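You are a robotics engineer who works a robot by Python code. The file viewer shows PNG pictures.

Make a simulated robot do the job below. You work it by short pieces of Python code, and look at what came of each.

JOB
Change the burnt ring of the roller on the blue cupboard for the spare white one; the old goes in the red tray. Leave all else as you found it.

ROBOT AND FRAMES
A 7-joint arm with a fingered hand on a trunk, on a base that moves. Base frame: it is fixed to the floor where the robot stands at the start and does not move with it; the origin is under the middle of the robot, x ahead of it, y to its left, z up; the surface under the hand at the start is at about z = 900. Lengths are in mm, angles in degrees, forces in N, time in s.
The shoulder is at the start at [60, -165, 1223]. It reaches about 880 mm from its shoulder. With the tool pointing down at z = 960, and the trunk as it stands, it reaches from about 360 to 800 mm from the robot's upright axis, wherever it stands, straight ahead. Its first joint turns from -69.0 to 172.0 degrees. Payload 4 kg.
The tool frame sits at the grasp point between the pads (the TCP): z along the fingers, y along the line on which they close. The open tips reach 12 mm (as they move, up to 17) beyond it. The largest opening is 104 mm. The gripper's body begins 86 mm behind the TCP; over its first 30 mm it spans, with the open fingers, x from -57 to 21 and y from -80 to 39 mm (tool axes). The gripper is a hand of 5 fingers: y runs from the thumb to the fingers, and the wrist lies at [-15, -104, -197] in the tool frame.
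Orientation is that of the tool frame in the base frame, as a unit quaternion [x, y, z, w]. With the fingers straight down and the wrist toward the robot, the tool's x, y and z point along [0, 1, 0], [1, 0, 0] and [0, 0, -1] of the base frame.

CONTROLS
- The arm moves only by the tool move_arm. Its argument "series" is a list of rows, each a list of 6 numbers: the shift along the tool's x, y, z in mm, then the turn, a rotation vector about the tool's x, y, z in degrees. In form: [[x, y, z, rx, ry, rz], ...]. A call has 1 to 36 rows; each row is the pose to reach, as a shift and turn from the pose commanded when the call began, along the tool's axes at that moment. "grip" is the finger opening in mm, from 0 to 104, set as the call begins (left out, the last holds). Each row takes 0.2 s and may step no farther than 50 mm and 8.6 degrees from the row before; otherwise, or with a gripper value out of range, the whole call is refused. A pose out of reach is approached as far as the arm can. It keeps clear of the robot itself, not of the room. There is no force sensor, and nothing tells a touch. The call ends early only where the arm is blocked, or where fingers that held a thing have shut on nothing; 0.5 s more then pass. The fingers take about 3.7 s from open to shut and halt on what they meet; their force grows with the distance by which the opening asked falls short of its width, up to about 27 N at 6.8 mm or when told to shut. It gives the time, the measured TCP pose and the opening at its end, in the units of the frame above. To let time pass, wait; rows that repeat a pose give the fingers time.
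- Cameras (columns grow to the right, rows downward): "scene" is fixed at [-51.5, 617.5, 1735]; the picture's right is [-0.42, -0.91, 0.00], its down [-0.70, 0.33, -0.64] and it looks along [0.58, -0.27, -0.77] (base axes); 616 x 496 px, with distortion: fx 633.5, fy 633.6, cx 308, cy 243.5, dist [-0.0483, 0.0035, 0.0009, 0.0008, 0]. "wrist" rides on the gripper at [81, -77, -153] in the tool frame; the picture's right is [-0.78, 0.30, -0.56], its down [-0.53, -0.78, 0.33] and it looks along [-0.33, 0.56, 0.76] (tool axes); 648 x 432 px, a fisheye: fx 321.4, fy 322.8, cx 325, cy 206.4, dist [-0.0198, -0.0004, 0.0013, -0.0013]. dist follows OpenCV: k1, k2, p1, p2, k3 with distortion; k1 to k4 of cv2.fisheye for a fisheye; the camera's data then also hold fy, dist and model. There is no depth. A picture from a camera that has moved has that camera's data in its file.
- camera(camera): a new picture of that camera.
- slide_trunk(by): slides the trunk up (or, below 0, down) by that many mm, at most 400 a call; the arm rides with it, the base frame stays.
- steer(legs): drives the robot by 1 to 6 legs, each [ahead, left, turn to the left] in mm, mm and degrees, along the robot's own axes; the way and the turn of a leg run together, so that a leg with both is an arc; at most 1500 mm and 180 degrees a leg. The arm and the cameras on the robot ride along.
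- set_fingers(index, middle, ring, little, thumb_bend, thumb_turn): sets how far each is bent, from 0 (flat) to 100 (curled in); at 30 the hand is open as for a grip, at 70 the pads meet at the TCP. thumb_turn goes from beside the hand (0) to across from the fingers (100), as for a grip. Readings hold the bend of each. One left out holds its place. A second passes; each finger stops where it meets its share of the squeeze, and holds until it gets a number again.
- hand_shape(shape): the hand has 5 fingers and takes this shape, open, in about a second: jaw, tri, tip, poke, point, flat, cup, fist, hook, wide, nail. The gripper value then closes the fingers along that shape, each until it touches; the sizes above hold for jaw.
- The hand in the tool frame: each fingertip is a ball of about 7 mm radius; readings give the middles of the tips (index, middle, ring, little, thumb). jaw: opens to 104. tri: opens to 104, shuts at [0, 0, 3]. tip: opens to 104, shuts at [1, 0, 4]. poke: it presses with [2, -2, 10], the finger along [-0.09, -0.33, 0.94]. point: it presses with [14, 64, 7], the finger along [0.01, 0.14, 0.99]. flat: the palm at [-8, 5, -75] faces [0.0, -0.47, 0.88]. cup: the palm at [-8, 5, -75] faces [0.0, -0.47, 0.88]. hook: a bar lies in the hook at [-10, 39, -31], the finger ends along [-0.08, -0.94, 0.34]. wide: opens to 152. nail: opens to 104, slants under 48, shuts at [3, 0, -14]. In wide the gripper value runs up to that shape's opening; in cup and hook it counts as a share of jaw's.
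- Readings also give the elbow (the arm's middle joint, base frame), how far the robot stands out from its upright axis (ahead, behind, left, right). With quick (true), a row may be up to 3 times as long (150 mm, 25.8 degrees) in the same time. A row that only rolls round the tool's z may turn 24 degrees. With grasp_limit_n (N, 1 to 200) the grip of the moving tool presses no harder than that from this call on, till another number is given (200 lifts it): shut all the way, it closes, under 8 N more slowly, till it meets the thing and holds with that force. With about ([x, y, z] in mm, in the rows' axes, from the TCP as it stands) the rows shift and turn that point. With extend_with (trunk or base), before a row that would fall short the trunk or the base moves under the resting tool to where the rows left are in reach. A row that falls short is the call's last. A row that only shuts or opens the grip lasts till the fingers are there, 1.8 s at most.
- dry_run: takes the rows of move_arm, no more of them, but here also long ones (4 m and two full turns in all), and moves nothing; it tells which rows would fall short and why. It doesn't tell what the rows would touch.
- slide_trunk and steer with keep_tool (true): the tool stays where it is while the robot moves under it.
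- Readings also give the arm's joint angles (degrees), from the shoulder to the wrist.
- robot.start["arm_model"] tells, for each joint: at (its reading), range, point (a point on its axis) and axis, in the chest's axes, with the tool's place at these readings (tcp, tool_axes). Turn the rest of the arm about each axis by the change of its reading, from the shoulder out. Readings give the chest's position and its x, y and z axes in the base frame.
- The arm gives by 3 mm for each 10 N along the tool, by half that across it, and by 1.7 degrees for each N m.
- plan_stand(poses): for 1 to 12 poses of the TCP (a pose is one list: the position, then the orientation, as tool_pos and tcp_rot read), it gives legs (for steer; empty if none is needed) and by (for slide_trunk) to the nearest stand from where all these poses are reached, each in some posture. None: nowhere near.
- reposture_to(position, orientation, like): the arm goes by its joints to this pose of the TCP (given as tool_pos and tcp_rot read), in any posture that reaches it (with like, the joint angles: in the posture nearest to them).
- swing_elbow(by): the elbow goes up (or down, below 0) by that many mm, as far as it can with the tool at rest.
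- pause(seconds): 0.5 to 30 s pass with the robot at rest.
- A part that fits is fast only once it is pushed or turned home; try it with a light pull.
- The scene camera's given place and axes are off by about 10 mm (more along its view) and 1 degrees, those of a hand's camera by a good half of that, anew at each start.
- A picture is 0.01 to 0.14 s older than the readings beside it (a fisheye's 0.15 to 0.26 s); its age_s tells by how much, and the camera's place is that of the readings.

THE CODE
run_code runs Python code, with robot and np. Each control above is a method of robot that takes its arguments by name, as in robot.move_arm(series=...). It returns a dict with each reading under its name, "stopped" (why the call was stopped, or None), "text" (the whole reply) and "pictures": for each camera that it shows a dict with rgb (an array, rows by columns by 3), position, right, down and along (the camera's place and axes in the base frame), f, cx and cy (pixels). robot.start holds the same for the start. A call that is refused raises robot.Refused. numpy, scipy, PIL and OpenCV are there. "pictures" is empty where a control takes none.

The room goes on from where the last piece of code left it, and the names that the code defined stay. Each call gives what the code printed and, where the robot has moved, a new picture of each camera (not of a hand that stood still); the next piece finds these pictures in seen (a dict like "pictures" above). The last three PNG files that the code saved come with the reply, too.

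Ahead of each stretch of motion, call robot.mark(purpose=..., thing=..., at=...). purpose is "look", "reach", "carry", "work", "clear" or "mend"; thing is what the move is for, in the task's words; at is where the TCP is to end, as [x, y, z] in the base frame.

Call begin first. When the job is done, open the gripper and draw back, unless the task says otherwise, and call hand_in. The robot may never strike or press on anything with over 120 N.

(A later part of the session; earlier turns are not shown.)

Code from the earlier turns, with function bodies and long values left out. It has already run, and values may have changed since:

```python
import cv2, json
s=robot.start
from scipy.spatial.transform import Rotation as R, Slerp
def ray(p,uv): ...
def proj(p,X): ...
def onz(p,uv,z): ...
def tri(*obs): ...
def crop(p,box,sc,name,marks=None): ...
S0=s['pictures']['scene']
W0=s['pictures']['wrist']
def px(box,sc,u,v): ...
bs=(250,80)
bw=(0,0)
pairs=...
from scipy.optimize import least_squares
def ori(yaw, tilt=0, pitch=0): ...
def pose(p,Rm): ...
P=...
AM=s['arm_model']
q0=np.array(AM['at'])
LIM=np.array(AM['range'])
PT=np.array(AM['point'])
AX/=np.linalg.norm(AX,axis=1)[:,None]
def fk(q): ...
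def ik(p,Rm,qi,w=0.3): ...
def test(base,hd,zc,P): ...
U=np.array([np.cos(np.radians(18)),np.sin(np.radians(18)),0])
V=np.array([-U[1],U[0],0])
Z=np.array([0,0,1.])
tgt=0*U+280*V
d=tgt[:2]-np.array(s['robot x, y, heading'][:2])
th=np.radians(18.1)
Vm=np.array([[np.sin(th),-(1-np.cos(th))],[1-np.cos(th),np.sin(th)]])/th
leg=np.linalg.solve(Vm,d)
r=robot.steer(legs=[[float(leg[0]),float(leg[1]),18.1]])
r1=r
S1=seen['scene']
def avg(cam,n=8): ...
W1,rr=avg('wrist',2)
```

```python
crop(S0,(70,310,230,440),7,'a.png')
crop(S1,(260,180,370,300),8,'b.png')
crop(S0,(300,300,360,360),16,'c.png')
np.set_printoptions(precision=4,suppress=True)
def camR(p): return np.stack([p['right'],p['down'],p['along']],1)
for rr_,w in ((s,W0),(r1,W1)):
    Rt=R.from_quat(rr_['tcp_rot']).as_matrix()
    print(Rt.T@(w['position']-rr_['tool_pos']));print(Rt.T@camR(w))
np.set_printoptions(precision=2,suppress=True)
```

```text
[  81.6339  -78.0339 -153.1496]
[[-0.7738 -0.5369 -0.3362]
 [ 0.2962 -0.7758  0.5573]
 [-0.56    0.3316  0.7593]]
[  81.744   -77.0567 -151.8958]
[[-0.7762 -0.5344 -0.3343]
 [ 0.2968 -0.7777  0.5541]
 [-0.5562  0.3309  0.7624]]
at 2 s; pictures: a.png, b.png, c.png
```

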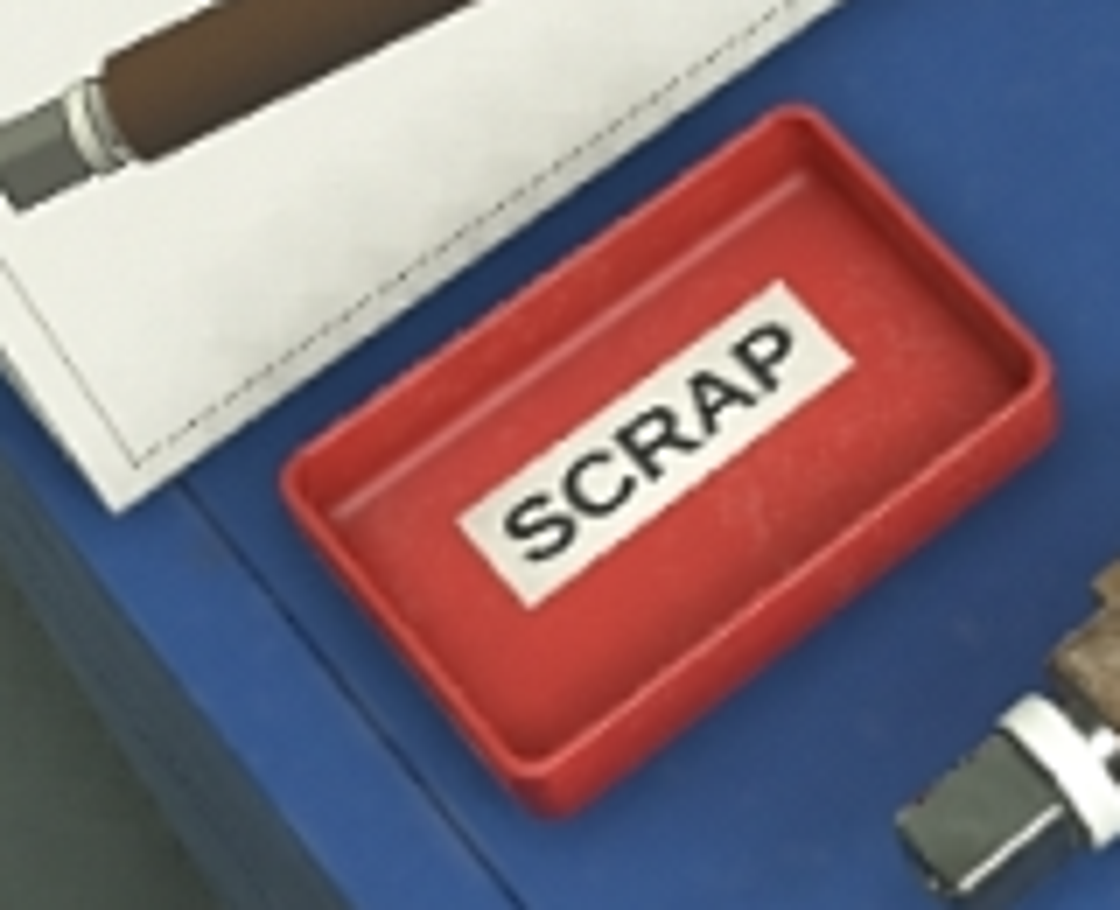

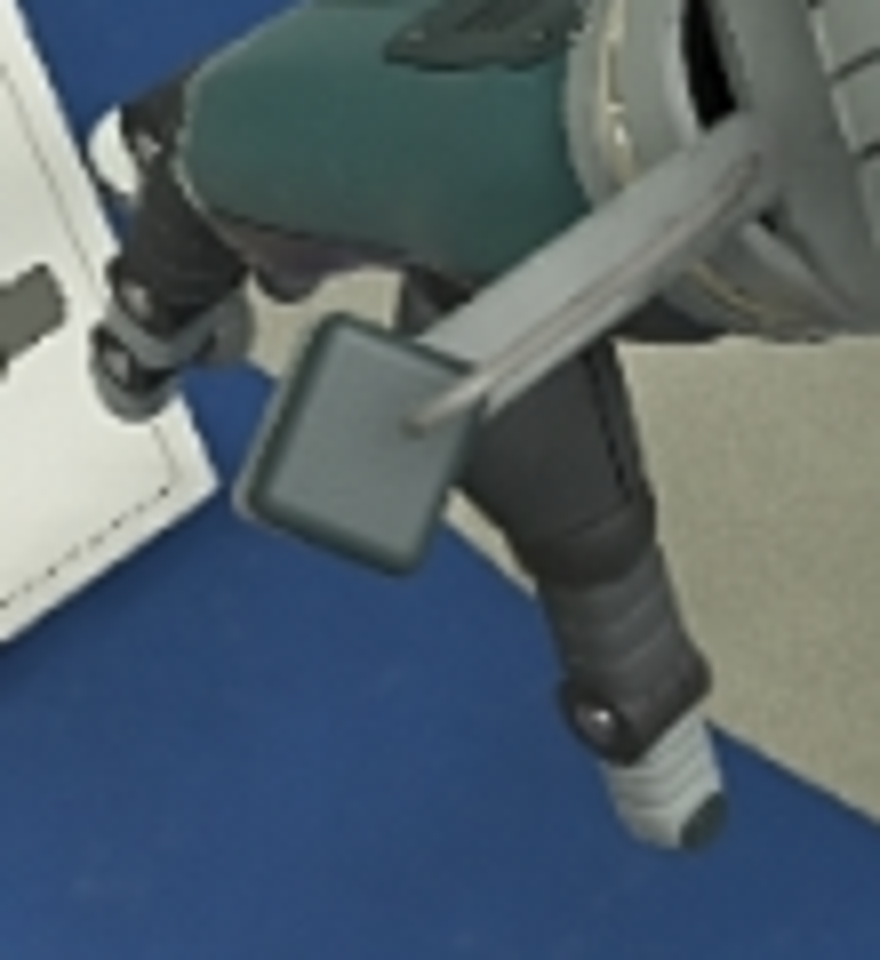

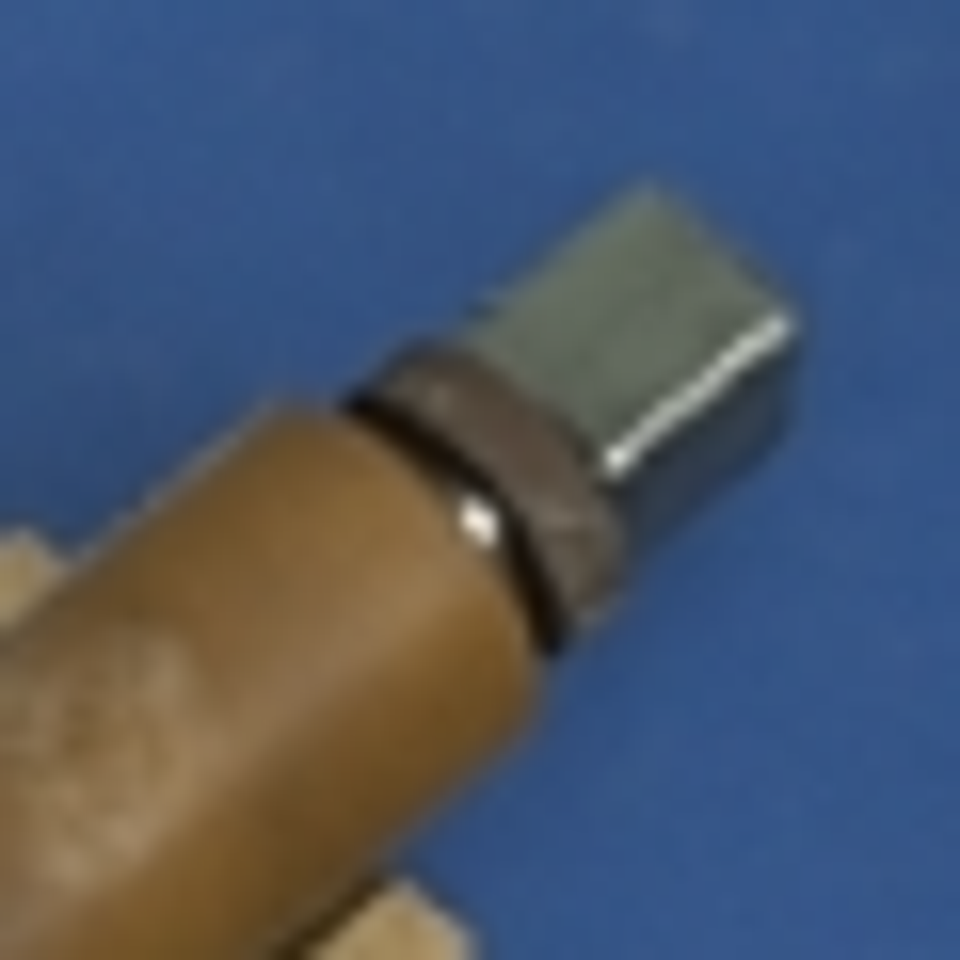

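```python
print(np.round(camR(W0),4).tolist(),np.round(camR(W1),4).tolist())
VIEWS={'S':S0,'W0':W0,'W1':W1}
OBS=[]  # (view,point,uv,sigma)
def add(view,box,sc,d,sig=0.5):
    for k,uv in d.items(): OBS.append((view,k,np.array(px(box,sc,*uv)),sig))
add('S',bs,4,{k:v[0] for k,v in pairs.items()});add('W0',bw,3.5,{k:v[1] for k,v in pairs.items()})
add('S',bs,4,{'c4':(596,886)})
add('S',(70,310),7,{'l1':(456,520),'l2':(781,279),'l3':(856,361),'l4':(528,611),'sheetL':(116,517)})
add('W1',(0,60),5,{'l1':(464,252),'l2':(707,415),'l3':(647,501),'l4':(398,327),'sheetL':(447,42)})
add('W1',(270,40),3,{'sheet':(150,531),'c4':(101,1003),'c3':(486,1054),'sheetT':(569,76)})
add('S',(0,80),4,{'sheetT':(891,30)})
add('S',(300,300),16,{'bR1':(652,180),'bR2':(788,318),'bR3':(608,468)},0.7)
add('W1',(130,250),8,{'bR1':(935,625),'bR2':(882,770),'bR3':(700,688),'cr2':(326,768),'crb':(340,176),'crb2':(520,270)},0.7)
add('S',(180,290),6,{'cr2':(933,503),'crb':(652,318),'crb2':(728,257),'bL1':(108,820),'bL2':(163,884),'cra':(277,618),'cra2':(360,553)},0.7)
add('W1',(0,60),5,{'bL1':(88,643),'bL2':(38,730),'cra':(368,750),'cra2':(467,818)},0.7)
def wtips(r): return np.array(r['tool_pos'])+np.array(r['fingertips'])@R.from_quat(r['tcp_rot']).as_matrix().T
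KNOWN=[('S',wtips(s)[0],px((470,0),6,214,577),0.8),('S',wtips(s)[4],px((470,0),6,522,845),1.0),('S',wtips(s)[1],px((470,0),6,266,562),0.8),
       ('S',wtips(r1)[0],px((260,180),8,136,378),0.8),('S',wtips(r1)[4],px((260,180),8,672,800),1.0),
       ('W0',wtips(s)[0],px((260,140),5,407,224),2),('W0',wtips(s)[1],px((260,140),5,495,290),2),('W0',wtips(s)[2],px((260,140),5,595,340),2)]
def adj(p,dt,dr):
    q=dict(p);Rm=camR(p);u_,_,vt=np.linalg.svd(Rm);Rm=u_@vt
    q['position']=np.array(p['position'])+Rm@dt
    R2=Rm@R.from_rotvec(np.radians(dr)).as_matrix();q['right'],q['down'],q['along']=R2.T
    return q
PLANE={'k1':0,'k2':0,'c1':1,'c2':1,'c3':1,'c4':1,'sheet':1,'sheetL':1,'l1':3,'l2':3,'l3':3,'l4':3}
def BA(verbose=True):
    names=sorted({o[1] for o in OBS});names=[n for n in names if sum(o[1]==n for o in OBS)>1]
    X0=np.array([tri(*[(VIEWS[o[0]],o[2]) for o in OBS if o[1]==n])[0] for n in names])
    wv=[v for v in VIEWS if v!='S'];nv=len(wv)
    def cams(x):
        C={'S':adj(VIEWS['S'],x[0:3],x[3:6])}
        for i,v in enumerate(wv):
            e=x[13+6*i:19+6*i];C[v]=adj(VIEWS[v],x[6:9]+e[:3],x[9:12]+e[3:])
        return C
    idx={v:[i for i,o in enumerate(OBS) if o[0]==v and o[1] in names] for v in VIEWS}
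    def f(x,rep=False):
        C=cams(x);X=x[13+6*nv:].reshape(-1,3);res=[x[0:3]/[8,8,14],x[3:6]/0.8,x[6:9]/4,x[9:12]/0.5]
        for i in range(nv): res.append(x[13+6*i:19+6*i]/[.4,.4,.4,.08,.08,.08])
        for v,ii in idx.items():
            if not ii: continue
            e=proj(C[v],X[[names.index(OBS[i][1]) for i in ii]])-np.array([OBS[i][2] for i in ii])
            if rep: print(v,{OBS[i][1]:tuple(np.round(a,1).tolist()) for i,a in zip(ii,e) if abs(a).max()>0.7})
            res.append((e/np.array([OBS[i][3] for i in ii])[:,None]).ravel())
        for v,Xk,uv,sg in KNOWN:
            e=proj(C[v],Xk)[0]-uv;res.append(e/sg)
            if rep: print('known',v,e)
        res.append([(X[names.index(k),2]-x[12]-h)/1.0 for k,h in PLANE.items() if k in names])
        return np.concatenate(res)
    x0=np.r_[np.zeros(12),905,np.zeros(6*nv),X0.ravel()]
    o=least_squares(f,x0,loss='soft_l1',f_scale=2);x=o.x
    sd=np.sqrt(np.diag(np.linalg.inv(o.jac.T@o.jac)))
    X=dict(zip(names,x[13+6*nv:].reshape(-1,3)))
    if verbose:
        f(x,True);print('scene',x[:6],'wrist',x[6:12],'sd',sd[6:12],'top',x[12],sd[12]);print(x[13:13+6*nv].reshape(-1,6))
        for i,(k,v) in enumerate(X.items()): print(k,v,'uv',np.array([v@U,v@V]),sd[13+6*nv+3*i:16+6*nv+3*i])
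    return x,cams(x),X
xb,C,X=BA()
```

```text
[[0.2978, -0.7767, 0.5551], [-0.7754, -0.536, -0.334], [0.557, -0.3309, -0.7618]] [[0.517, -0.58, 0.6295], [-0.6489, -0.7451, -0.1536], [0.5582, -0.3291, -0.7617]]
S {'bR1': (-0.9, 0.3), 'bR3': (-0.9, 0.3)}
W0 {}
W1 {}
known S [1.01 0.93]
known S [-2.38 -1.21]
known S [0.04 0.57]
known S [ 4.71 -1.3 ]
known S [ 0.93 -3.77]
known W0 [-3.79 -1.34]
known W0 [-3.08 -2.74]
known W0 [-2.65 -0.51]
scene [-3.67  2.39  3.66 -0.46 -0.41 -0.82] wrist [ 0.26  0.8   3.79 -0.78  1.11  0.4 ] sd [1.44 1.17 3.31 0.23 0.26 0.19] top 882.8118950192153 3.3696821447964376
[[-0.76 -0.31  0.1   0.08 -0.1  -0.05]
 [ 0.76  0.32 -0.07 -0.1   0.14  0.06]]
bL1 [306.39 613.08 953.49] uv [480.84 488.39] [2.83 1.91 3.7 ]
bL2 [288.74 606.9  952.25] uv [462.15 487.97] [2.79 1.87 3.7 ]
bR1 [388.15 371.35 957.6 ] uv [483.91 233.23] [3.09 2.18 5.87]
bR2 [370.85 365.25 955.95] uv [465.57 232.78] [2.82 2.01 5.22]
bR3 [363.6  387.58 955.86] uv [465.57 256.25] [2.78 1.84 5.12]
c1 [659.73 360.84 883.69] uv [738.95 139.32] [3.7  2.03 3.41]
c2 [769.8  115.46 883.73] uv [ 767.8  -128.08] [3.99 2.31 3.44]
c3 [519.1    7.52 884.36] uv [ 496.02 -153.26] [2.56 2.14 3.37]
c4 [408.67 252.94 883.63] uv [466.83 114.28] [2.57 1.83 3.51]
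cr2 [329.39 404.5  894.97] uv [438.27 282.92] [2.7  1.66 4.86]
cra [343.05 563.36 940.22] uv [500.34 429.78] [2.85 1.76 3.94]
cra2 [351.2  540.54 939.04] uv [501.05 405.56] [2.84 1.69 4.07]
crb [379.88 456.   940.59] uv [502.2  316.29] [2.92 1.53 4.87]
crb2 [387.99 433.1  940.68] uv [502.84 292.01] [3.01 1.59 5.24]
k1 [904.56  81.12 882.3 ] uv [ 885.36 -202.37] [5.09 2.71 3.49]
k2 [463.42 -68.56 882.51] uv [ 419.55 -208.41] [2.35 2.37 3.44]
l1 [437.17 676.62 885.56] uv [624.86 508.41] [3.34 2.29 3.51]
l2 [464.17 597.71 886.03] uv [626.15 425.02] [3.29 1.96 3.51]
l3 [438.32 588.5  885.83] uv [598.72 424.25] [3.18 1.91 3.51]
l4 [411.42 668.22 885.39] uv [597.78 508.38] [3.24 2.23 3.52]
ring [690.34 342.95 889.71] uv [762.53 112.84] [3.77 2.03 3.51]
sheet [597.01 367.76 884.43] uv [681.44 165.27] [3.43 1.8  3.38]
sheetL [467.02 742.76 884.33] uv [673.68 562.09] [3.59 2.66 3.53]
sheetT [ 725.73  414.16 1133.08] uv [818.2  169.63] [4.66 1.78 3.27]
tab [929.33   4.96 880.18] uv [ 885.38 -282.46] [5.96 3.13 4.52]
at 2 s; pictures: none, as the robot has not moved
```

```python
for k in ['sheet','c3']:
    print(k,tri(*[(VIEWS[o[0]],o[2]) for o in OBS if o[1]==k and o[0]!='S']))
K0=list(KNOWN)
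KNOWN=[k for k in K0 if k[0]!='S']
xb,C,X=BA(False);print(xb[:13],X['bR1'],X['bL1'],X['tab'])
for v,Xk,uv,sg in K0: print(proj(C[v],Xk)[0]-uv)
KNOWN=[(a,b,c,0.3) for a,b,c,d in K0 if a=='S']
xb,C,X=BA(False);print(xb[:13],X['bR1'],X['bL1'],X['tab'])
for v,Xk,uv,sg in K0: print(proj(C[v],Xk)[0]-uv)
KNOWN=K0
crop(S1,(260,180,370,300),8,'b.png',marks=proj(C['S'],np.vstack([wtips(r1),W1['position']])))
crop(S0,(470,0,616,180),6,'c.png',marks=proj(C['S'],np.vstack([wtips(s),W0['position']])))
```

```text
sheet (array([591.58, 382.05, 886.32]), [0.1, 0.1])
c3 (array([523.11,  14.67, 875.62]), [3.4, 3.4])
[ -6.69  11.35  -4.61  -0.19  -0.46  -0.94  -3.34  -0.12  -0.24  -0.66
   1.1    0.28 881.61] [385.36 375.5  954.66] [301.51 619.62 951.56] [930.66   8.57 880.31]
[1.96 0.09]
[-1.86 -2.68]
[ 0.92 -0.2 ]
[ 7.84 -4.92]
[ 3.48 -8.21]
[-0.38  0.38]
[-0.17 -1.24]
[-0.22  0.79]
[-14.9    1.31  30.7   -0.34   0.64  -0.93   8.16   4.07  26.65  -1.24
   1.1    0.34 867.31] [401.79 358.1  941.61] [320.97 600.58 937.82] [937.21 -13.01 867.02]
[0.82 0.34]
[-1.02 -0.82]
[-0.1  -0.01]
[0.77 0.35]
[-0.35 -0.2 ]
[-15.98 -10.77]
[-12.71 -10.58]
[-9.71 -6.83]
at 2 s; pictures: b.png, c.png
```

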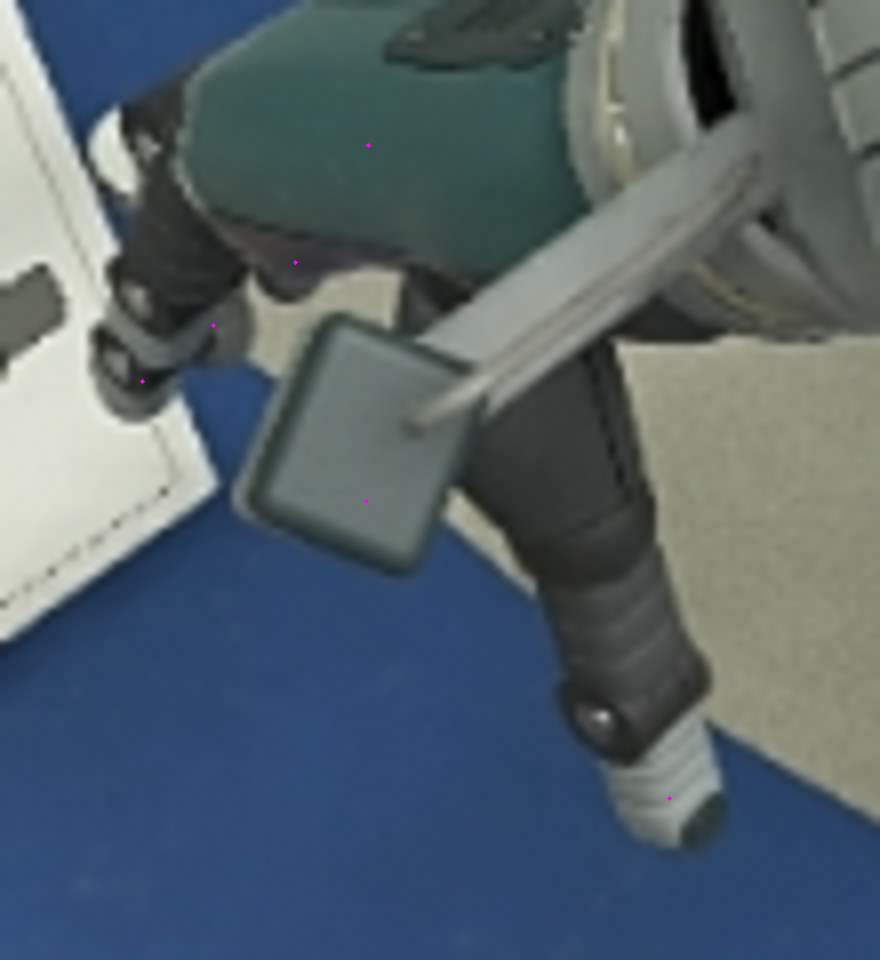

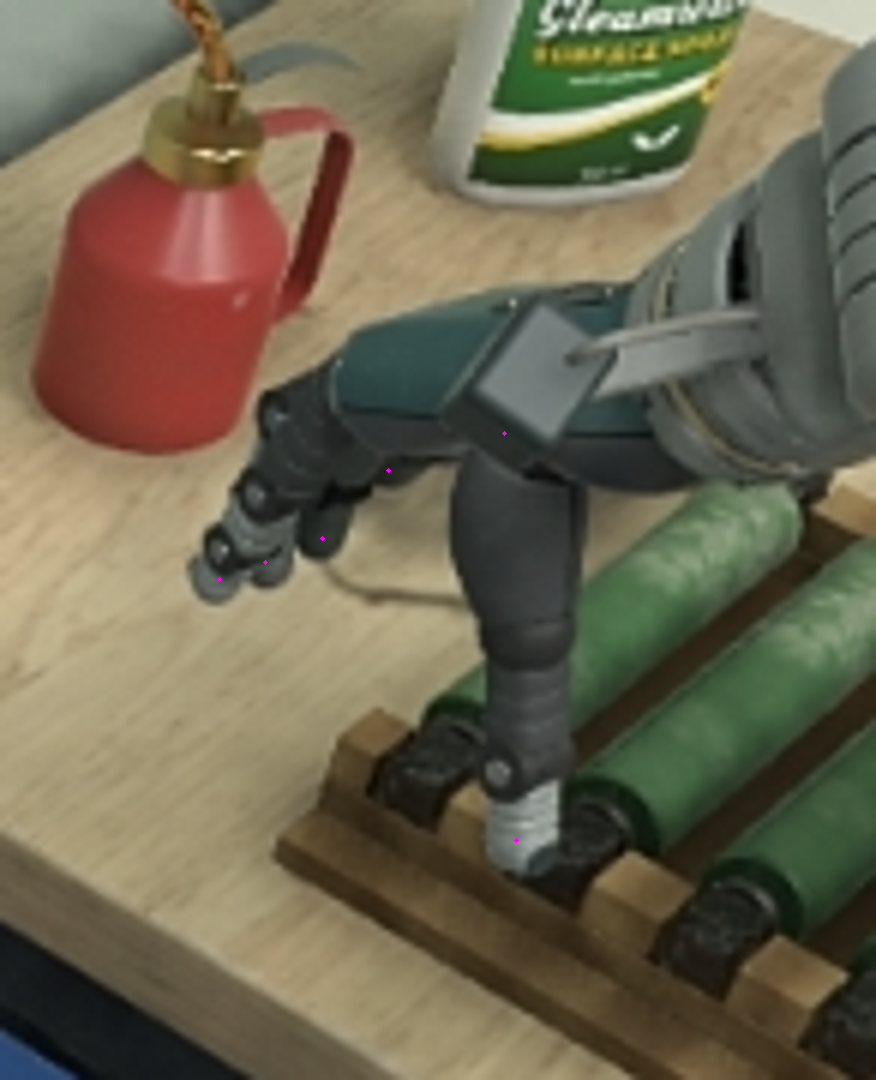

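```python
KNOWN=[k+(i<3,) for i,k in enumerate(K0[:5])]+[('W1',wtips(r1)[i],k[2],1.0,False) for i,k in enumerate(K0[5:])]
def odo(x,P):
    return R.from_euler('z',x[2],degrees=True).apply(P)+[x[0],x[1],0]
def BA(verbose=True):
    names=sorted({o[1] for o in OBS});names=[n for n in names if sum(o[1]==n for o in OBS)>1]
    X0=np.array([tri(*[(VIEWS[o[0]],o[2]) for o in OBS if o[1]==n])[0] for n in names])
    wv=[v for v in VIEWS if v!='S'];nv=len(wv);N=16
    def cams(x):
        C={'S':adj(VIEWS['S'],x[0:3],x[3:6])}
        for i,v in enumerate(wv):
            e=x[N+6*i:N+6+6*i];C[v]=adj(VIEWS[v],x[6:9]+e[:3],x[9:12]+e[3:])
        c=C['W0'];c['position']=odo(x[13:16],c['position'])
        for k in ('right','down','along'): c[k]=odo([0,0,x[15]],c[k])
        return C
    idx={v:[i for i,o in enumerate(OBS) if o[0]==v and o[1] in names] for v in VIEWS}
    def f(x,rep=False):
        C=cams(x);X=x[N+6*nv:].reshape(-1,3);res=[x[0:3]/[10,10,14],x[3:6]/0.8,x[6:9]/4,x[9:12]/0.5,x[13:16]/[12,12,1]]
        for i in range(nv): res.append(x[N+6*i:N+6+6*i]/[.4,.4,.4,.08,.08,.08])
        for v,ii in idx.items():
            if not ii: continue
            e=proj(C[v],X[[names.index(OBS[i][1]) for i in ii]])-np.array([OBS[i][2] for i in ii])
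            if rep: print(v,{OBS[i][1]:tuple(np.round(a,1).tolist()) for i,a in zip(ii,e) if abs(a).max()>0.7})
            res.append((e/np.array([OBS[i][3] for i in ii])[:,None]).ravel())
        for v,Xk,uv,sg,old in KNOWN:
            e=proj(C[v],odo(x[13:16],Xk) if old else Xk)[0]-uv;res.append(e/sg)
            if rep: print('known',v,e)
        res.append([(X[names.index(k),2]-x[12]-h)/1.0 for k,h in PLANE.items() if k in names])
        return np.concatenate(res)
    x0=np.r_[np.zeros(12),905,np.zeros(3+6*nv),X0.ravel()]
    o=least_squares(f,x0,method='lm');o=least_squares(f,o.x,loss='soft_l1',f_scale=2,max_nfev=15);x=o.x
    sd=np.sqrt(np.diag(np.linalg.inv(o.jac.T@o.jac)))
    X=dict(zip(names,x[N+6*nv:].reshape(-1,3)))
    if verbose:
        f(x,True);print('scene',x[:6],'wrist',x[6:12],'sd',sd[6:12],'top',x[12],sd[12],'odo',x[13:16]);print(x[N:N+6*nv].reshape(-1,6))
        for i,(k,v) in enumerate(X.items()): print(k,v,'uv',np.array([v@U,v@V]),sd[N+6*nv+3*i:N+3+6*nv+3*i])
    return x,cams(x),X
xb,C,X=BA()
```

```text
S {'bR1': (-0.9, 0.4), 'bR3': (-0.9, 0.3)}
W0 {}
W1 {}
known S [0.74 0.65]
known S [-2.44 -0.28]
known S [-0.07  0.3 ]
known S [ 6.58 -2.74]
known S [ 2.64 -3.27]
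known W1 [-1.4  -0.54]
known W1 [-0.71 -1.76]
known W1 [-0.33  0.72]
scene [-0.15 -1.25 14.91 -0.78 -0.84 -1.76] wrist [ 0.77  0.02  3.02 -0.66  0.59 -0.37] sd [1.35 1.43 3.17 0.33 0.3  0.35] top 889.5124144457282 5.054449995343452 odo [5.24 5.12 0.65]
[[-0.12 -0.01  0.03 -0.01 -0.02  0.01]
 [ 0.13  0.01 -0.   -0.01  0.04 -0.02]]
bL1 [301.79 610.51 959.82] uv [475.68 487.37] [2.97 2.66 4.74]
bL2 [284.58 604.16 958.75] uv [457.35 486.65] [2.96 2.64 4.76]
bR1 [385.9  374.98 963.95] uv [482.89 237.38] [3.1  2.21 6.36]
bR2 [369.08 368.69 962.37] uv [464.94 236.59] [2.85 2.14 5.83]
bR3 [361.61 390.43 962.28] uv [464.56 259.58] [2.77 1.88 5.74]
c1 [650.56 369.44 890.45] uv [732.89 150.32] [5.63 2.32 5.13]
c2 [763.   131.25 890.51] uv [ 766.22 -110.96] [7.13 5.05 5.1 ]
c3 [520.79  19.67 890.83] uv [ 501.38 -142.23] [4.65 5.86 4.99]
c4 [407.8  258.71 890.42] uv [467.78 120.03] [3.11 3.04 5.15]
cr2 [327.34 406.35 902.85] uv [436.89 285.31] [2.77 1.78 6.02]
cra [338.47 562.35 946.62] uv [495.68 430.23] [2.88 2.06 4.99]
cra2 [346.84 540.1  945.45] uv [496.76 406.49] [2.85 1.82 5.08]
crb [376.33 457.7  947.  ] uv [499.35 319.01] [2.9  1.29 5.64]
crb2 [384.64 435.41 947.14] uv [500.36 295.24] [3.   1.37 5.93]
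k1 [894.26 100.64 889.13] uv [ 881.59 -180.62] [9.14 5.97 5.14]
k2 [468.   -56.61 889.01] uv [ 427.6  -198.46] [4.66 6.84 5.07]
l1 [428.41 674.85 892.24] uv [615.98 509.44] [3.79 3.19 5.15]
l2 [456.15 597.92 892.7 ] uv [618.59 427.7 ] [3.72 2.22 5.14]
l3 [431.04 588.49 892.54] uv [591.8  426.49] [3.49 2.13 5.14]
l4 [403.36 666.23 892.13] uv [589.5  508.98] [3.6  3.1  5.15]
ring [680.84 352.47 896.34] uv [756.44 124.82] [6.   2.54 5.2 ]
sheet [589.18 375.04 891.31] uv [676.24 174.61] [4.93 1.91 5.14]
sheetL [456.44 740.12 890.93] uv [662.81 562.85] [4.3  4.03 5.16]
sheetT [ 718.45  422.6  1132.61] uv [813.88 179.9 ] [6.47 2.2  3.15]
tab [918.16  27.32 888.46] uv [ 881.66 -257.74] [10.07  7.04  5.9 ]
at 2 s; pictures: none, as the robot has not moved
```

```python
S1b,_=avg('scene',2);W1b,_=avg('wrist',2)
def shift(a,b,box):
    g=lambda p:cv2.cvtColor(p['rgb'],cv2.COLOR_RGB2GRAY)[box[1]:box[3],box[0]:box[2]].astype(np.float32)
    w=np.eye(2,3,dtype=np.float32)
    cc,w=cv2.findTransformECC(g(a),g(b),w,cv2.MOTION_TRANSLATION,(3,100,1e-6),None,3);return w[:,2],round(cc,3)
print(shift(S1,S1b,(360,130,450,200)),shift(W1,W1b,(30,60,260,350)),shift(seen['wrist'],W1b,(30,60,260,350)))
print(W1b['position'],W1['position'],W1b['dist'].tolist())
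crop(S1b,(260,180,370,300),8,'b.png',marks=proj(C['S'],np.vstack([wtips(r1),W1['position']])))
```

```text
scene [0. 0. 0.] 0.40066636992040217
wrist [0. 0. 0.] 1.3005883487654322
(array([-0., -0.], dtype=float32), 1.0) (array([-0.,  0.], dtype=float32), 1.0) (array([-0.,  0.], dtype=float32), 1.0)
[ 314.3  458.3 1245.8] [ 314.3  458.3 1245.8] [-0.0198, -0.0004, 0.0013, -0.0013]
at 2 s; pictures: b.png
```

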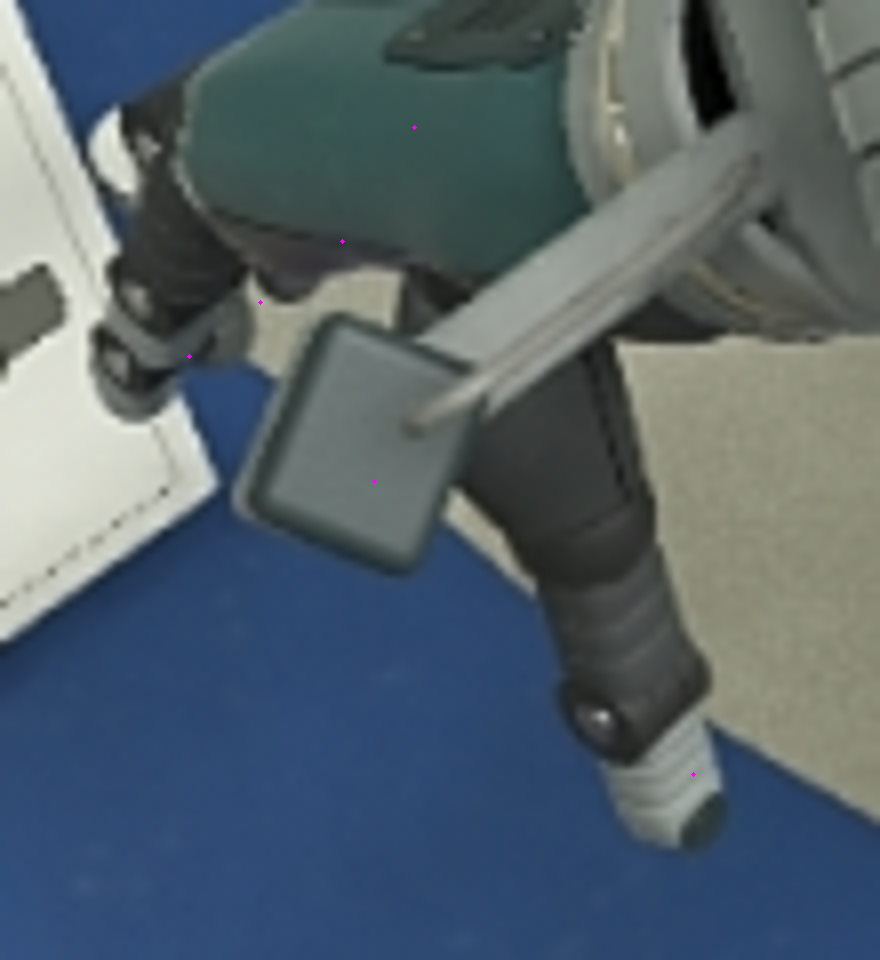

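```python
K1=list(KNOWN)
KNOWN=[(a,b,c,0.3 if a=='S' else 0.5,e) for a,b,c,d,e in K1]
xb,C,X=BA()
```

```text
S {'k2': (0.3, -0.7), 'sheet': (0.2, 0.9), 'sheetT': (-1.0, 0.4), 'bR1': (-2.2, 0.7), 'bR2': (-1.5, 0.7), 'bR3': (-2.3, 0.5), 'cr2': (-1.1, 0.2), 'crb': (-0.8, -0.1), 'crb2': (-1.2, -0.0)}
W0 {}
W1 {'bR1': (0.7, 0.6)}
known S [0.66 0.3 ]
known S [-2.04  0.11]
known S [-0.03 -0.17]
known S [ 4.84 -0.81]
known S [ 0.96 -0.45]
known W1 [-1.56 -0.87]
known W1 [-0.65 -1.9 ]
known W1 [-0.02  0.75]
scene [ 8.62 -9.94 22.   -1.19 -1.33 -1.74] wrist [ 0.55 -0.06  5.99 -0.68  0.61 -0.36] sd [1.22 1.4  2.66 0.33 0.26 0.29] top 890.6322629761038 3.7134639904858737 odo [5.53 6.01 0.9 ]
[[-0.27 -0.1   0.02 -0.01 -0.09  0.05]
 [ 0.27  0.1   0.02 -0.    0.11 -0.06]]
bL1 [304.08 606.83 962.28] uv [476.72 483.17] [2.46 1.81 3.7 ]
bL2 [287.12 600.57 961.14] uv [458.66 482.45] [2.46 1.81 3.7 ]
bR1 [386.58 375.61 967.92] uv [483.72 237.76] [2.98 2.35 6.58]
bR2 [370.36 368.86 965.06] uv [466.22 236.36] [2.64 2.21 5.84]
bR3 [362.73 390.8  966.38] uv [465.74 259.59] [2.51 1.85 5.45]
c1 [649.35 369.79 891.8 ] uv [731.85 151.03] [3.91 2.01 3.81]
c2 [761.23 134.53 891.41] uv [ 765.54 -107.29] [5.   3.5  3.79]
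c3 [521.55  23.05 892.06] uv [ 503.14 -139.25] [3.68 4.02 3.64]
c4 [409.38 259.03 891.49] uv [469.39 119.85] [2.57 2.4  3.84]
cr2 [329.26 405.75 905.72] uv [438.53 284.14] [2.43 1.59 5.08]
cra [340.07 559.3  949.99] uv [496.26 426.84] [2.41 1.45 4.04]
cra2 [348.23 537.37 949.21] uv [497.24 403.46] [2.39 1.31 4.18]
crb [376.83 456.56 952.06] uv [499.48 317.77] [2.54 1.1  5.  ]
crb2 [384.96 434.81 952.26] uv [500.48 294.57] [2.68 1.24 5.37]
k1 [891.06 104.87 889.97] uv [ 879.86 -175.62] [6.31 4.13 3.85]
k2 [469.72 -52.58 889.91] uv [ 430.48 -195.16] [3.8  4.8  3.76]
l1 [429.75 671.83 893.36] uv [616.33 506.15] [2.95 2.16 3.83]
l2 [457.18 595.47 893.97] uv [618.81 425.05] [2.84 1.56 3.84]
l3 [432.25 586.05 893.87] uv [592.19 423.79] [2.71 1.5  3.84]
l4 [404.89 663.17 893.3 ] uv [590.  505.6] [2.84 2.1  3.83]
ring [679.21 353.05 897.87] uv [755.07 125.89] [4.17 2.14 4.  ]
sheet [588.53 374.93 892.79] uv [675.59 174.72] [3.55 1.61 3.81]
sheetL [457.73 737.03 891.75] uv [663.08 559.51] [3.29 2.7  3.84]
sheetT [ 719.46  421.39 1131.23] uv [814.46 178.44] [5.16 1.91 3.06]
tab [916.72  31.95 887.5 ] uv [ 881.72 -252.89] [7.38 4.83 4.89]
at 2 s; pictures: none, as the robot has not moved
```

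```python
KNOWN=K1
robot.mark(purpose='reach',thing='end block at the burnt ring of the roller',at=[374.,382.,955.])
r=robot.hand_shape(shape='tip');print(r['text']);r2=r
```

```text
clock: 2.7
tool_pos: [414.3, 399.2, 1094.2]
tcp_rot: [0.591, 0.807, 0.0, -0.002]
finger_gap: 103.4
shape: tip
bend: [31.0, 92.0, 93.0, 93.0, 30.0, 97.0]
fingertips: [[0.1, 58.0, 3.6], [-8.7, -4.0, -45.1], [-24.8, -7.6, -52.4], [-36.9, -10.5, -56.5], [0.6, -58.6, 2.0]]
joint angles: [80.0, 31.7, -65.8, 117.2, 53.1, -102.8, 72.6]
elbow: [355.8, 55.4, 1179.0]
trunk travel left (down, up): [-718.0, 192.0]
robot x, y, heading: [-83.2, 263.9, 17.7]
stands out: [582.0, 240.0, 240.0, 404.0]
chest position: [-80.1, 260.2, 1221.8]
chest axes: [[0.9533, 0.3021, -0.0027], [-0.3021, 0.9533, 0.002], [0.0032, -0.0011, 1.0]]
at 3 s; pictures: scene, wrist
```

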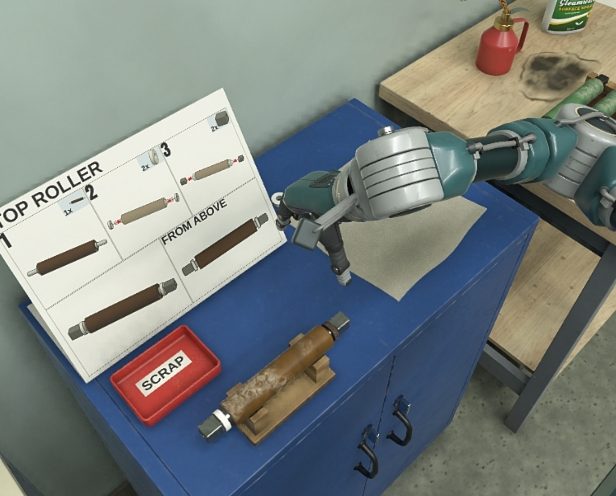

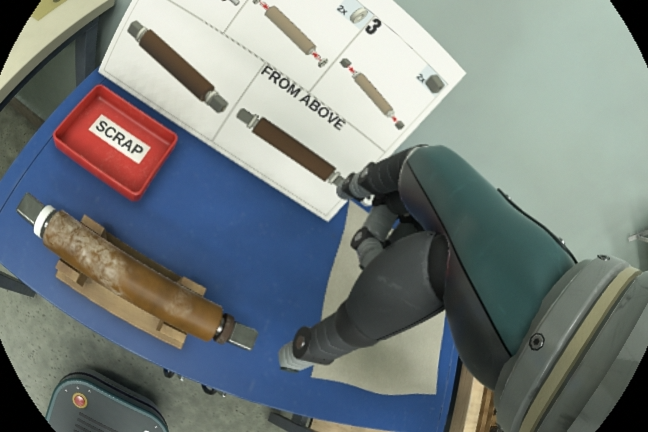

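```python
W2=seen['wrist'];S2=seen['scene']
gray=lambda p:cv2.cvtColor(p['rgb'],cv2.COLOR_RGB2GRAY)
def lk(a,b,uv,guess=None,win=15):
    uv=np.array(uv,np.float32).reshape(-1,1,2);g=uv.copy() if guess is None else np.array(guess,np.float32).reshape(-1,1,2)
    o,st,e=cv2.calcOpticalFlowPyrLK(gray(a),gray(b),uv,g,winSize=(win,win),maxLevel=1,flags=cv2.OPTFLOW_USE_INITIAL_FLOW,criteria=(3,50,0.001))
    return o.reshape(-1,2).astype(float)
o1=[o for o in OBS if o[0]=='W1'];uv=np.array([o[2] for o in o1])
uv2=lk(W1,W2,uv,uv+[8,4]);print(uv2-uv)
OBS=[o for o in OBS if o[0]!='W1']+[('W2',o[1],u,o[3]) for o,u in zip(o1,uv2)]
del VIEWS['W1'];VIEWS['W2']=W2
th=lk(S1,S2,[K1[4][2]],win=9)[0];print(th,K1[4][2])
KNOWN=[(a,b,c,1.5,e) for a,b,c,d,e in K1[:3]]+[('S',wtips(r2)[4],th,1.0,False)]
# fingertips seen by the wrist camera, in its nominal frame
MT=np.array([81.3,-77.3,-152.7]);MR=(R.from_quat(s['tcp_rot']).as_matrix().T@camR(W0)+R.from_quat(r1['tcp_rot']).as_matrix().T@camR(W1)+R.from_quat(r2['tcp_rot']).as_matrix().T@camR(W2))/3
MR=R.from_matrix(MR).as_matrix()
def toolfromcam(p):
    Rt=R.from_matrix(camR(p)).as_matrix()@MR.T;return np.array(p['position'])-Rt@MT,Rt
pt,Rt=toolfromcam(W2);print(pt,r2['tool_pos'])
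KNOWN+=[('W2',pt+Rt@np.array(s['fingertips'][i]),k[2],1.5,False) for i,k in enumerate(K0[5:])]
xb,C,X=BA()
```

```text
[[ 9.01  3.76]
 [ 9.24  4.26]
 [ 9.5   3.78]
 [ 9.2   3.57]
 [ 8.76  3.13]
 [ 7.99  4.75]
 [ 8.67 -1.2 ]
 [ 4.03  2.28]
 [ 6.5   7.37]
 [11.26  2.93]
 [10.34  3.4 ]
 [11.59  3.93]
 [10.39  2.99]
 [11.62  4.72]
 [11.55  4.47]
 [ 9.91 11.14]
 [10.33  4.09]
 [10.95  4.7 ]
 [10.83  4.3 ]]
[344.59 279.12] (343.5, 279.5)
[ 414.62  399.59 1092.18] [414.3, 399.2, 1094.2]
S {'c4': (-1.2, -0.8), 'bL1': (4.4, 0.8)}
W0 {}
W2 {'c4': (-0.1, 1.4), 'bL1': (0.2, -1.5)}
known S [0.96 0.29]
known S [-1.04 -0.51]
known S [ 0.16 -0.07]
known S [-0.93 -0.32]
known W2 [-0.34  0.64]
known W2 [ 0.02 -0.87]
known W2 [0.09 1.34]
scene [-4.63 -1.34 34.06 -0.4   0.03 -1.14] wrist [-1.82 -1.69  0.6  -0.95  0.81 -0.19] sd [1.36 1.5  3.05 0.35 0.3  0.32] top 895.686597934927 6.103373226596038 odo [2.79 1.16 0.06]
[[-0.03  0.01  0.06  0.01  0.02 -0.  ]
 [ 0.01 -0.03 -0.05 -0.02 -0.01 -0.  ]]
bL1 [307.03 593.64 963.77] uv [475.45 469.7 ] [2.79 2.9  5.69]
bL2 [293.04 592.   962.42] uv [461.63 472.48] [2.69 2.69 5.6 ]
bR1 [390.29 364.32 965.52] uv [483.77 225.89] [3.32 2.46 6.91]
bR2 [371.43 360.06 968.25] uv [464.52 227.66] [2.97 2.38 6.4 ]
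bR3 [365.1  380.48 966.56] uv [464.8  249.04] [2.87 2.04 6.32]
c1 [649.2  354.86 896.49] uv [727.09 136.88] [6.74 2.69 6.17]
c2 [756.31 118.8  896.9 ] uv [ 756.01 -120.72] [8.42 6.12 6.14]
c3 [516.15  13.12 897.02] uv [ 494.94 -147.03] [5.05 7.2  6.06]
c4 [411.52 250.81 895.84] uv [468.89 111.37] [3.44 3.67 6.2 ]
cr2 [332.02 396.82 908.32] uv [438.39 274.8 ] [2.75 1.85 6.9 ]
cra [345.07 549.97 950.74] uv [498.13 416.42] [2.84 2.03 5.84]
cra2 [352.76 528.27 950.36] uv [498.74 393.41] [2.85 1.75 5.9 ]
crb [380.88 446.35 950.63] uv [500.17 306.81] [3.08 1.29 6.43]
crb2 [388.97 424.15 950.39] uv [501.  283.2] [3.22 1.47 6.7 ]
k1 [885.18  86.34 895.59] uv [ 868.53 -191.42] [10.75  7.06  6.17]
k2 [463.11 -61.18 895.37] uv [ 421.53 -201.29] [4.78 8.31 6.1 ]
l1 [434.89 658.19 898.41] uv [617.   491.59] [4.07 3.44 6.18]
l2 [460.73 582.62 898.98] uv [618.22 411.73] [4.16 2.3  6.18]
l3 [436.25 573.99 898.84] uv [592.27 411.09] [3.83 2.19 6.17]
l4 [410.4  650.23 898.27] uv [591.24 491.58] [3.78 3.33 6.19]
ring [678.78 337.71 902.18] uv [749.91 111.43] [7.19 2.95 6.2 ]
sheet [588.8  361.21 897.37] uv [671.61 161.58] [5.85 2.32 6.18]
sheetL [463.59 721.52 897.14] uv [663.86 542.95] [4.64 4.42 6.19]
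sheetT [ 715.71  407.14 1133.78] uv [806.5  166.05] [7.67 2.35 3.42]
tab [906.04  14.21 896.58] uv [ 866.09 -266.46] [11.56  8.32  6.77]
at 3 s; pictures: none, as the robot has not moved
```

```python
import time
from scipy.interpolate import CubicSpline, PchipInterpolator
OBS=[o for o in OBS if not (o[0]=='W2' and o[1] in ('c4','bL1','c3'))]
def W(u,v,z): return u*U+v*V+z*Z
def uvz(p): p=np.array(p);return np.array([p@U,p@V,p[2]])
Pc=np.array([414.4,399.4,1093.2]);Rc=ori(17.6)
LOG=[]
def rows_of(poses):
    return [[float(x) for x in np.r_[Rc.T@(p-Pc),R.from_matrix(Rc.T@Rm).as_rotvec(degrees=True)]] for p,Rm in poses]
def path(wps,step=35,ang=6.5,n=None):
    # smooth path from the commanded pose through the waypoints, easing in and out
    ps=np.array([Pc]+[w[0] for w in wps]);rs=R.from_matrix([Rc]+[w[1] for w in wps])
    seg=[max(np.linalg.norm(ps[i+1]-ps[i])/step,np.degrees((rs[i].inv()*rs[i+1]).magnitude())/ang,1e-3) for i in range(len(wps))]
    t=np.r_[0,np.cumsum(seg)]
    n=n or int(np.ceil(t[-1]))+2
    w=np.ones(n)
    if n>=4: w[0]=.45;w[-1]=.2;w[-2]=.65
    elif n>=2: w[-1]=.4
    tt=np.clip(np.cumsum(w)/w.sum()*t[-1],0,t[-1])
    B=np.stack([U,V,Z]);pp=PchipInterpolator(t,ps@B.T)(tt)@B
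    rv=PchipInterpolator(t,(rs[0].inv()*rs).as_rotvec())(tt)
    return list(zip(pp,(rs[0]*R.from_rotvec(rv)).as_matrix()))
def run(poses,**kw):
    global Pc,Rc
    r=robot.move_arm(series=rows_of(poses),**kw)
    Pc,Rc=np.array(poses[-1][0]),np.array(poses[-1][1])
    e=R.from_matrix(Rc.T@R.from_quat(r['tcp_rot']).as_matrix()).as_rotvec(degrees=True)
    print('t',r['clock'],'stopped',r['stopped'],'cmd',uvz(Pc),'err',uvz(np.array(r['tool_pos'])-Pc),e,'gap',r['finger_gap'],'tips',r['fingertips'][0],r['fingertips'][4],'q',r['joint angles'],'trunk',r['trunk travel left (down, up)'])
    LOG.append((Pc.copy(),Rc.copy(),r));return r
def camerr(p):
    pt,Rt=toolfromcam(p);print('cam-derived err',uvz(pt-Pc),R.from_matrix(Rc.T@Rt).as_rotvec(degrees=True),'age',p['age_s'])
RB=ori(18.8,30)
hover=W(474.3,238,959)-RB[:,2]*52
robot.mark(purpose='reach',thing='end block at the burnt ring of the roller',at=W(474.3,237,961).tolist())
r3=run(path([(hover,RB)]),grip=46)
```

```text
t 5.1 stopped None cmd [ 474.66  212.   1004.03] err [-1.23  1.45 -1.53] [ 0.16 -0.23  0.24] gap 45.8 tips [-0.1, 29.5, 4.5] [-0.2, -31.4, 2.7] q [50.5, 57.8, -55.9, 130.5, 50.0, -62.7, 77.5] trunk [-718.0, 192.0]
at 5 s; pictures: scene, wrist
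```

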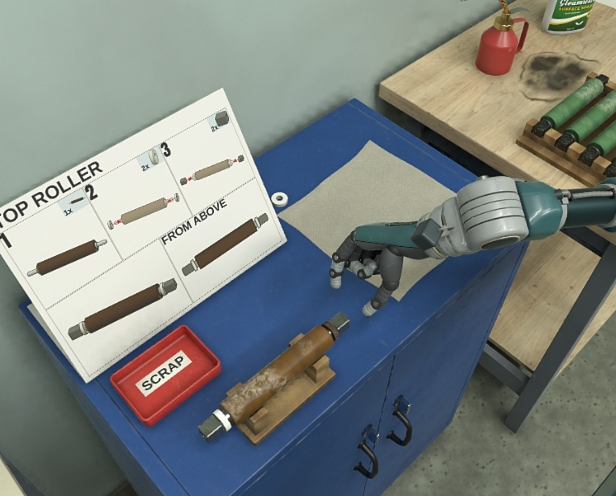

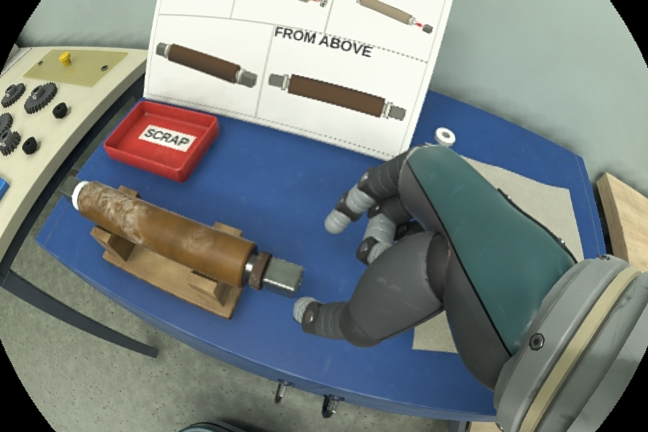

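```python
def look():
    time.sleep(0.4)
    w,_=avg('wrist',2);sc,_=avg('scene',2);camerr(w);return w,sc
camerr(seen['wrist'])
W3,S3=look();print(shift(seen['wrist'],W3,(100,100,300,320)),shift(r3['pictures']['wrist'],W3,(100,100,300,320)) if r3['pictures'] else None)
crop(W3,(200,200,360,340),7,'a.png')
crop(W3,(30,80,230,270),6,'b.png')
crop(W3,(390,100,630,370),4,'c.png')
```

```text
cam-derived err [-1.79  1.4  -0.55] [ 0.11 -0.1   0.29] age 0.216
wrist [0. 0. 0.] 1.5053601537494283
scene [0. 0. 0.] 0.40022561443932414
cam-derived err [-1.79  1.4  -0.55] [ 0.11 -0.1   0.29] age 0.216
(array([0., 0.], dtype=float32), 1.0) None
at 5 s; pictures: a.png, b.png, c.png
```

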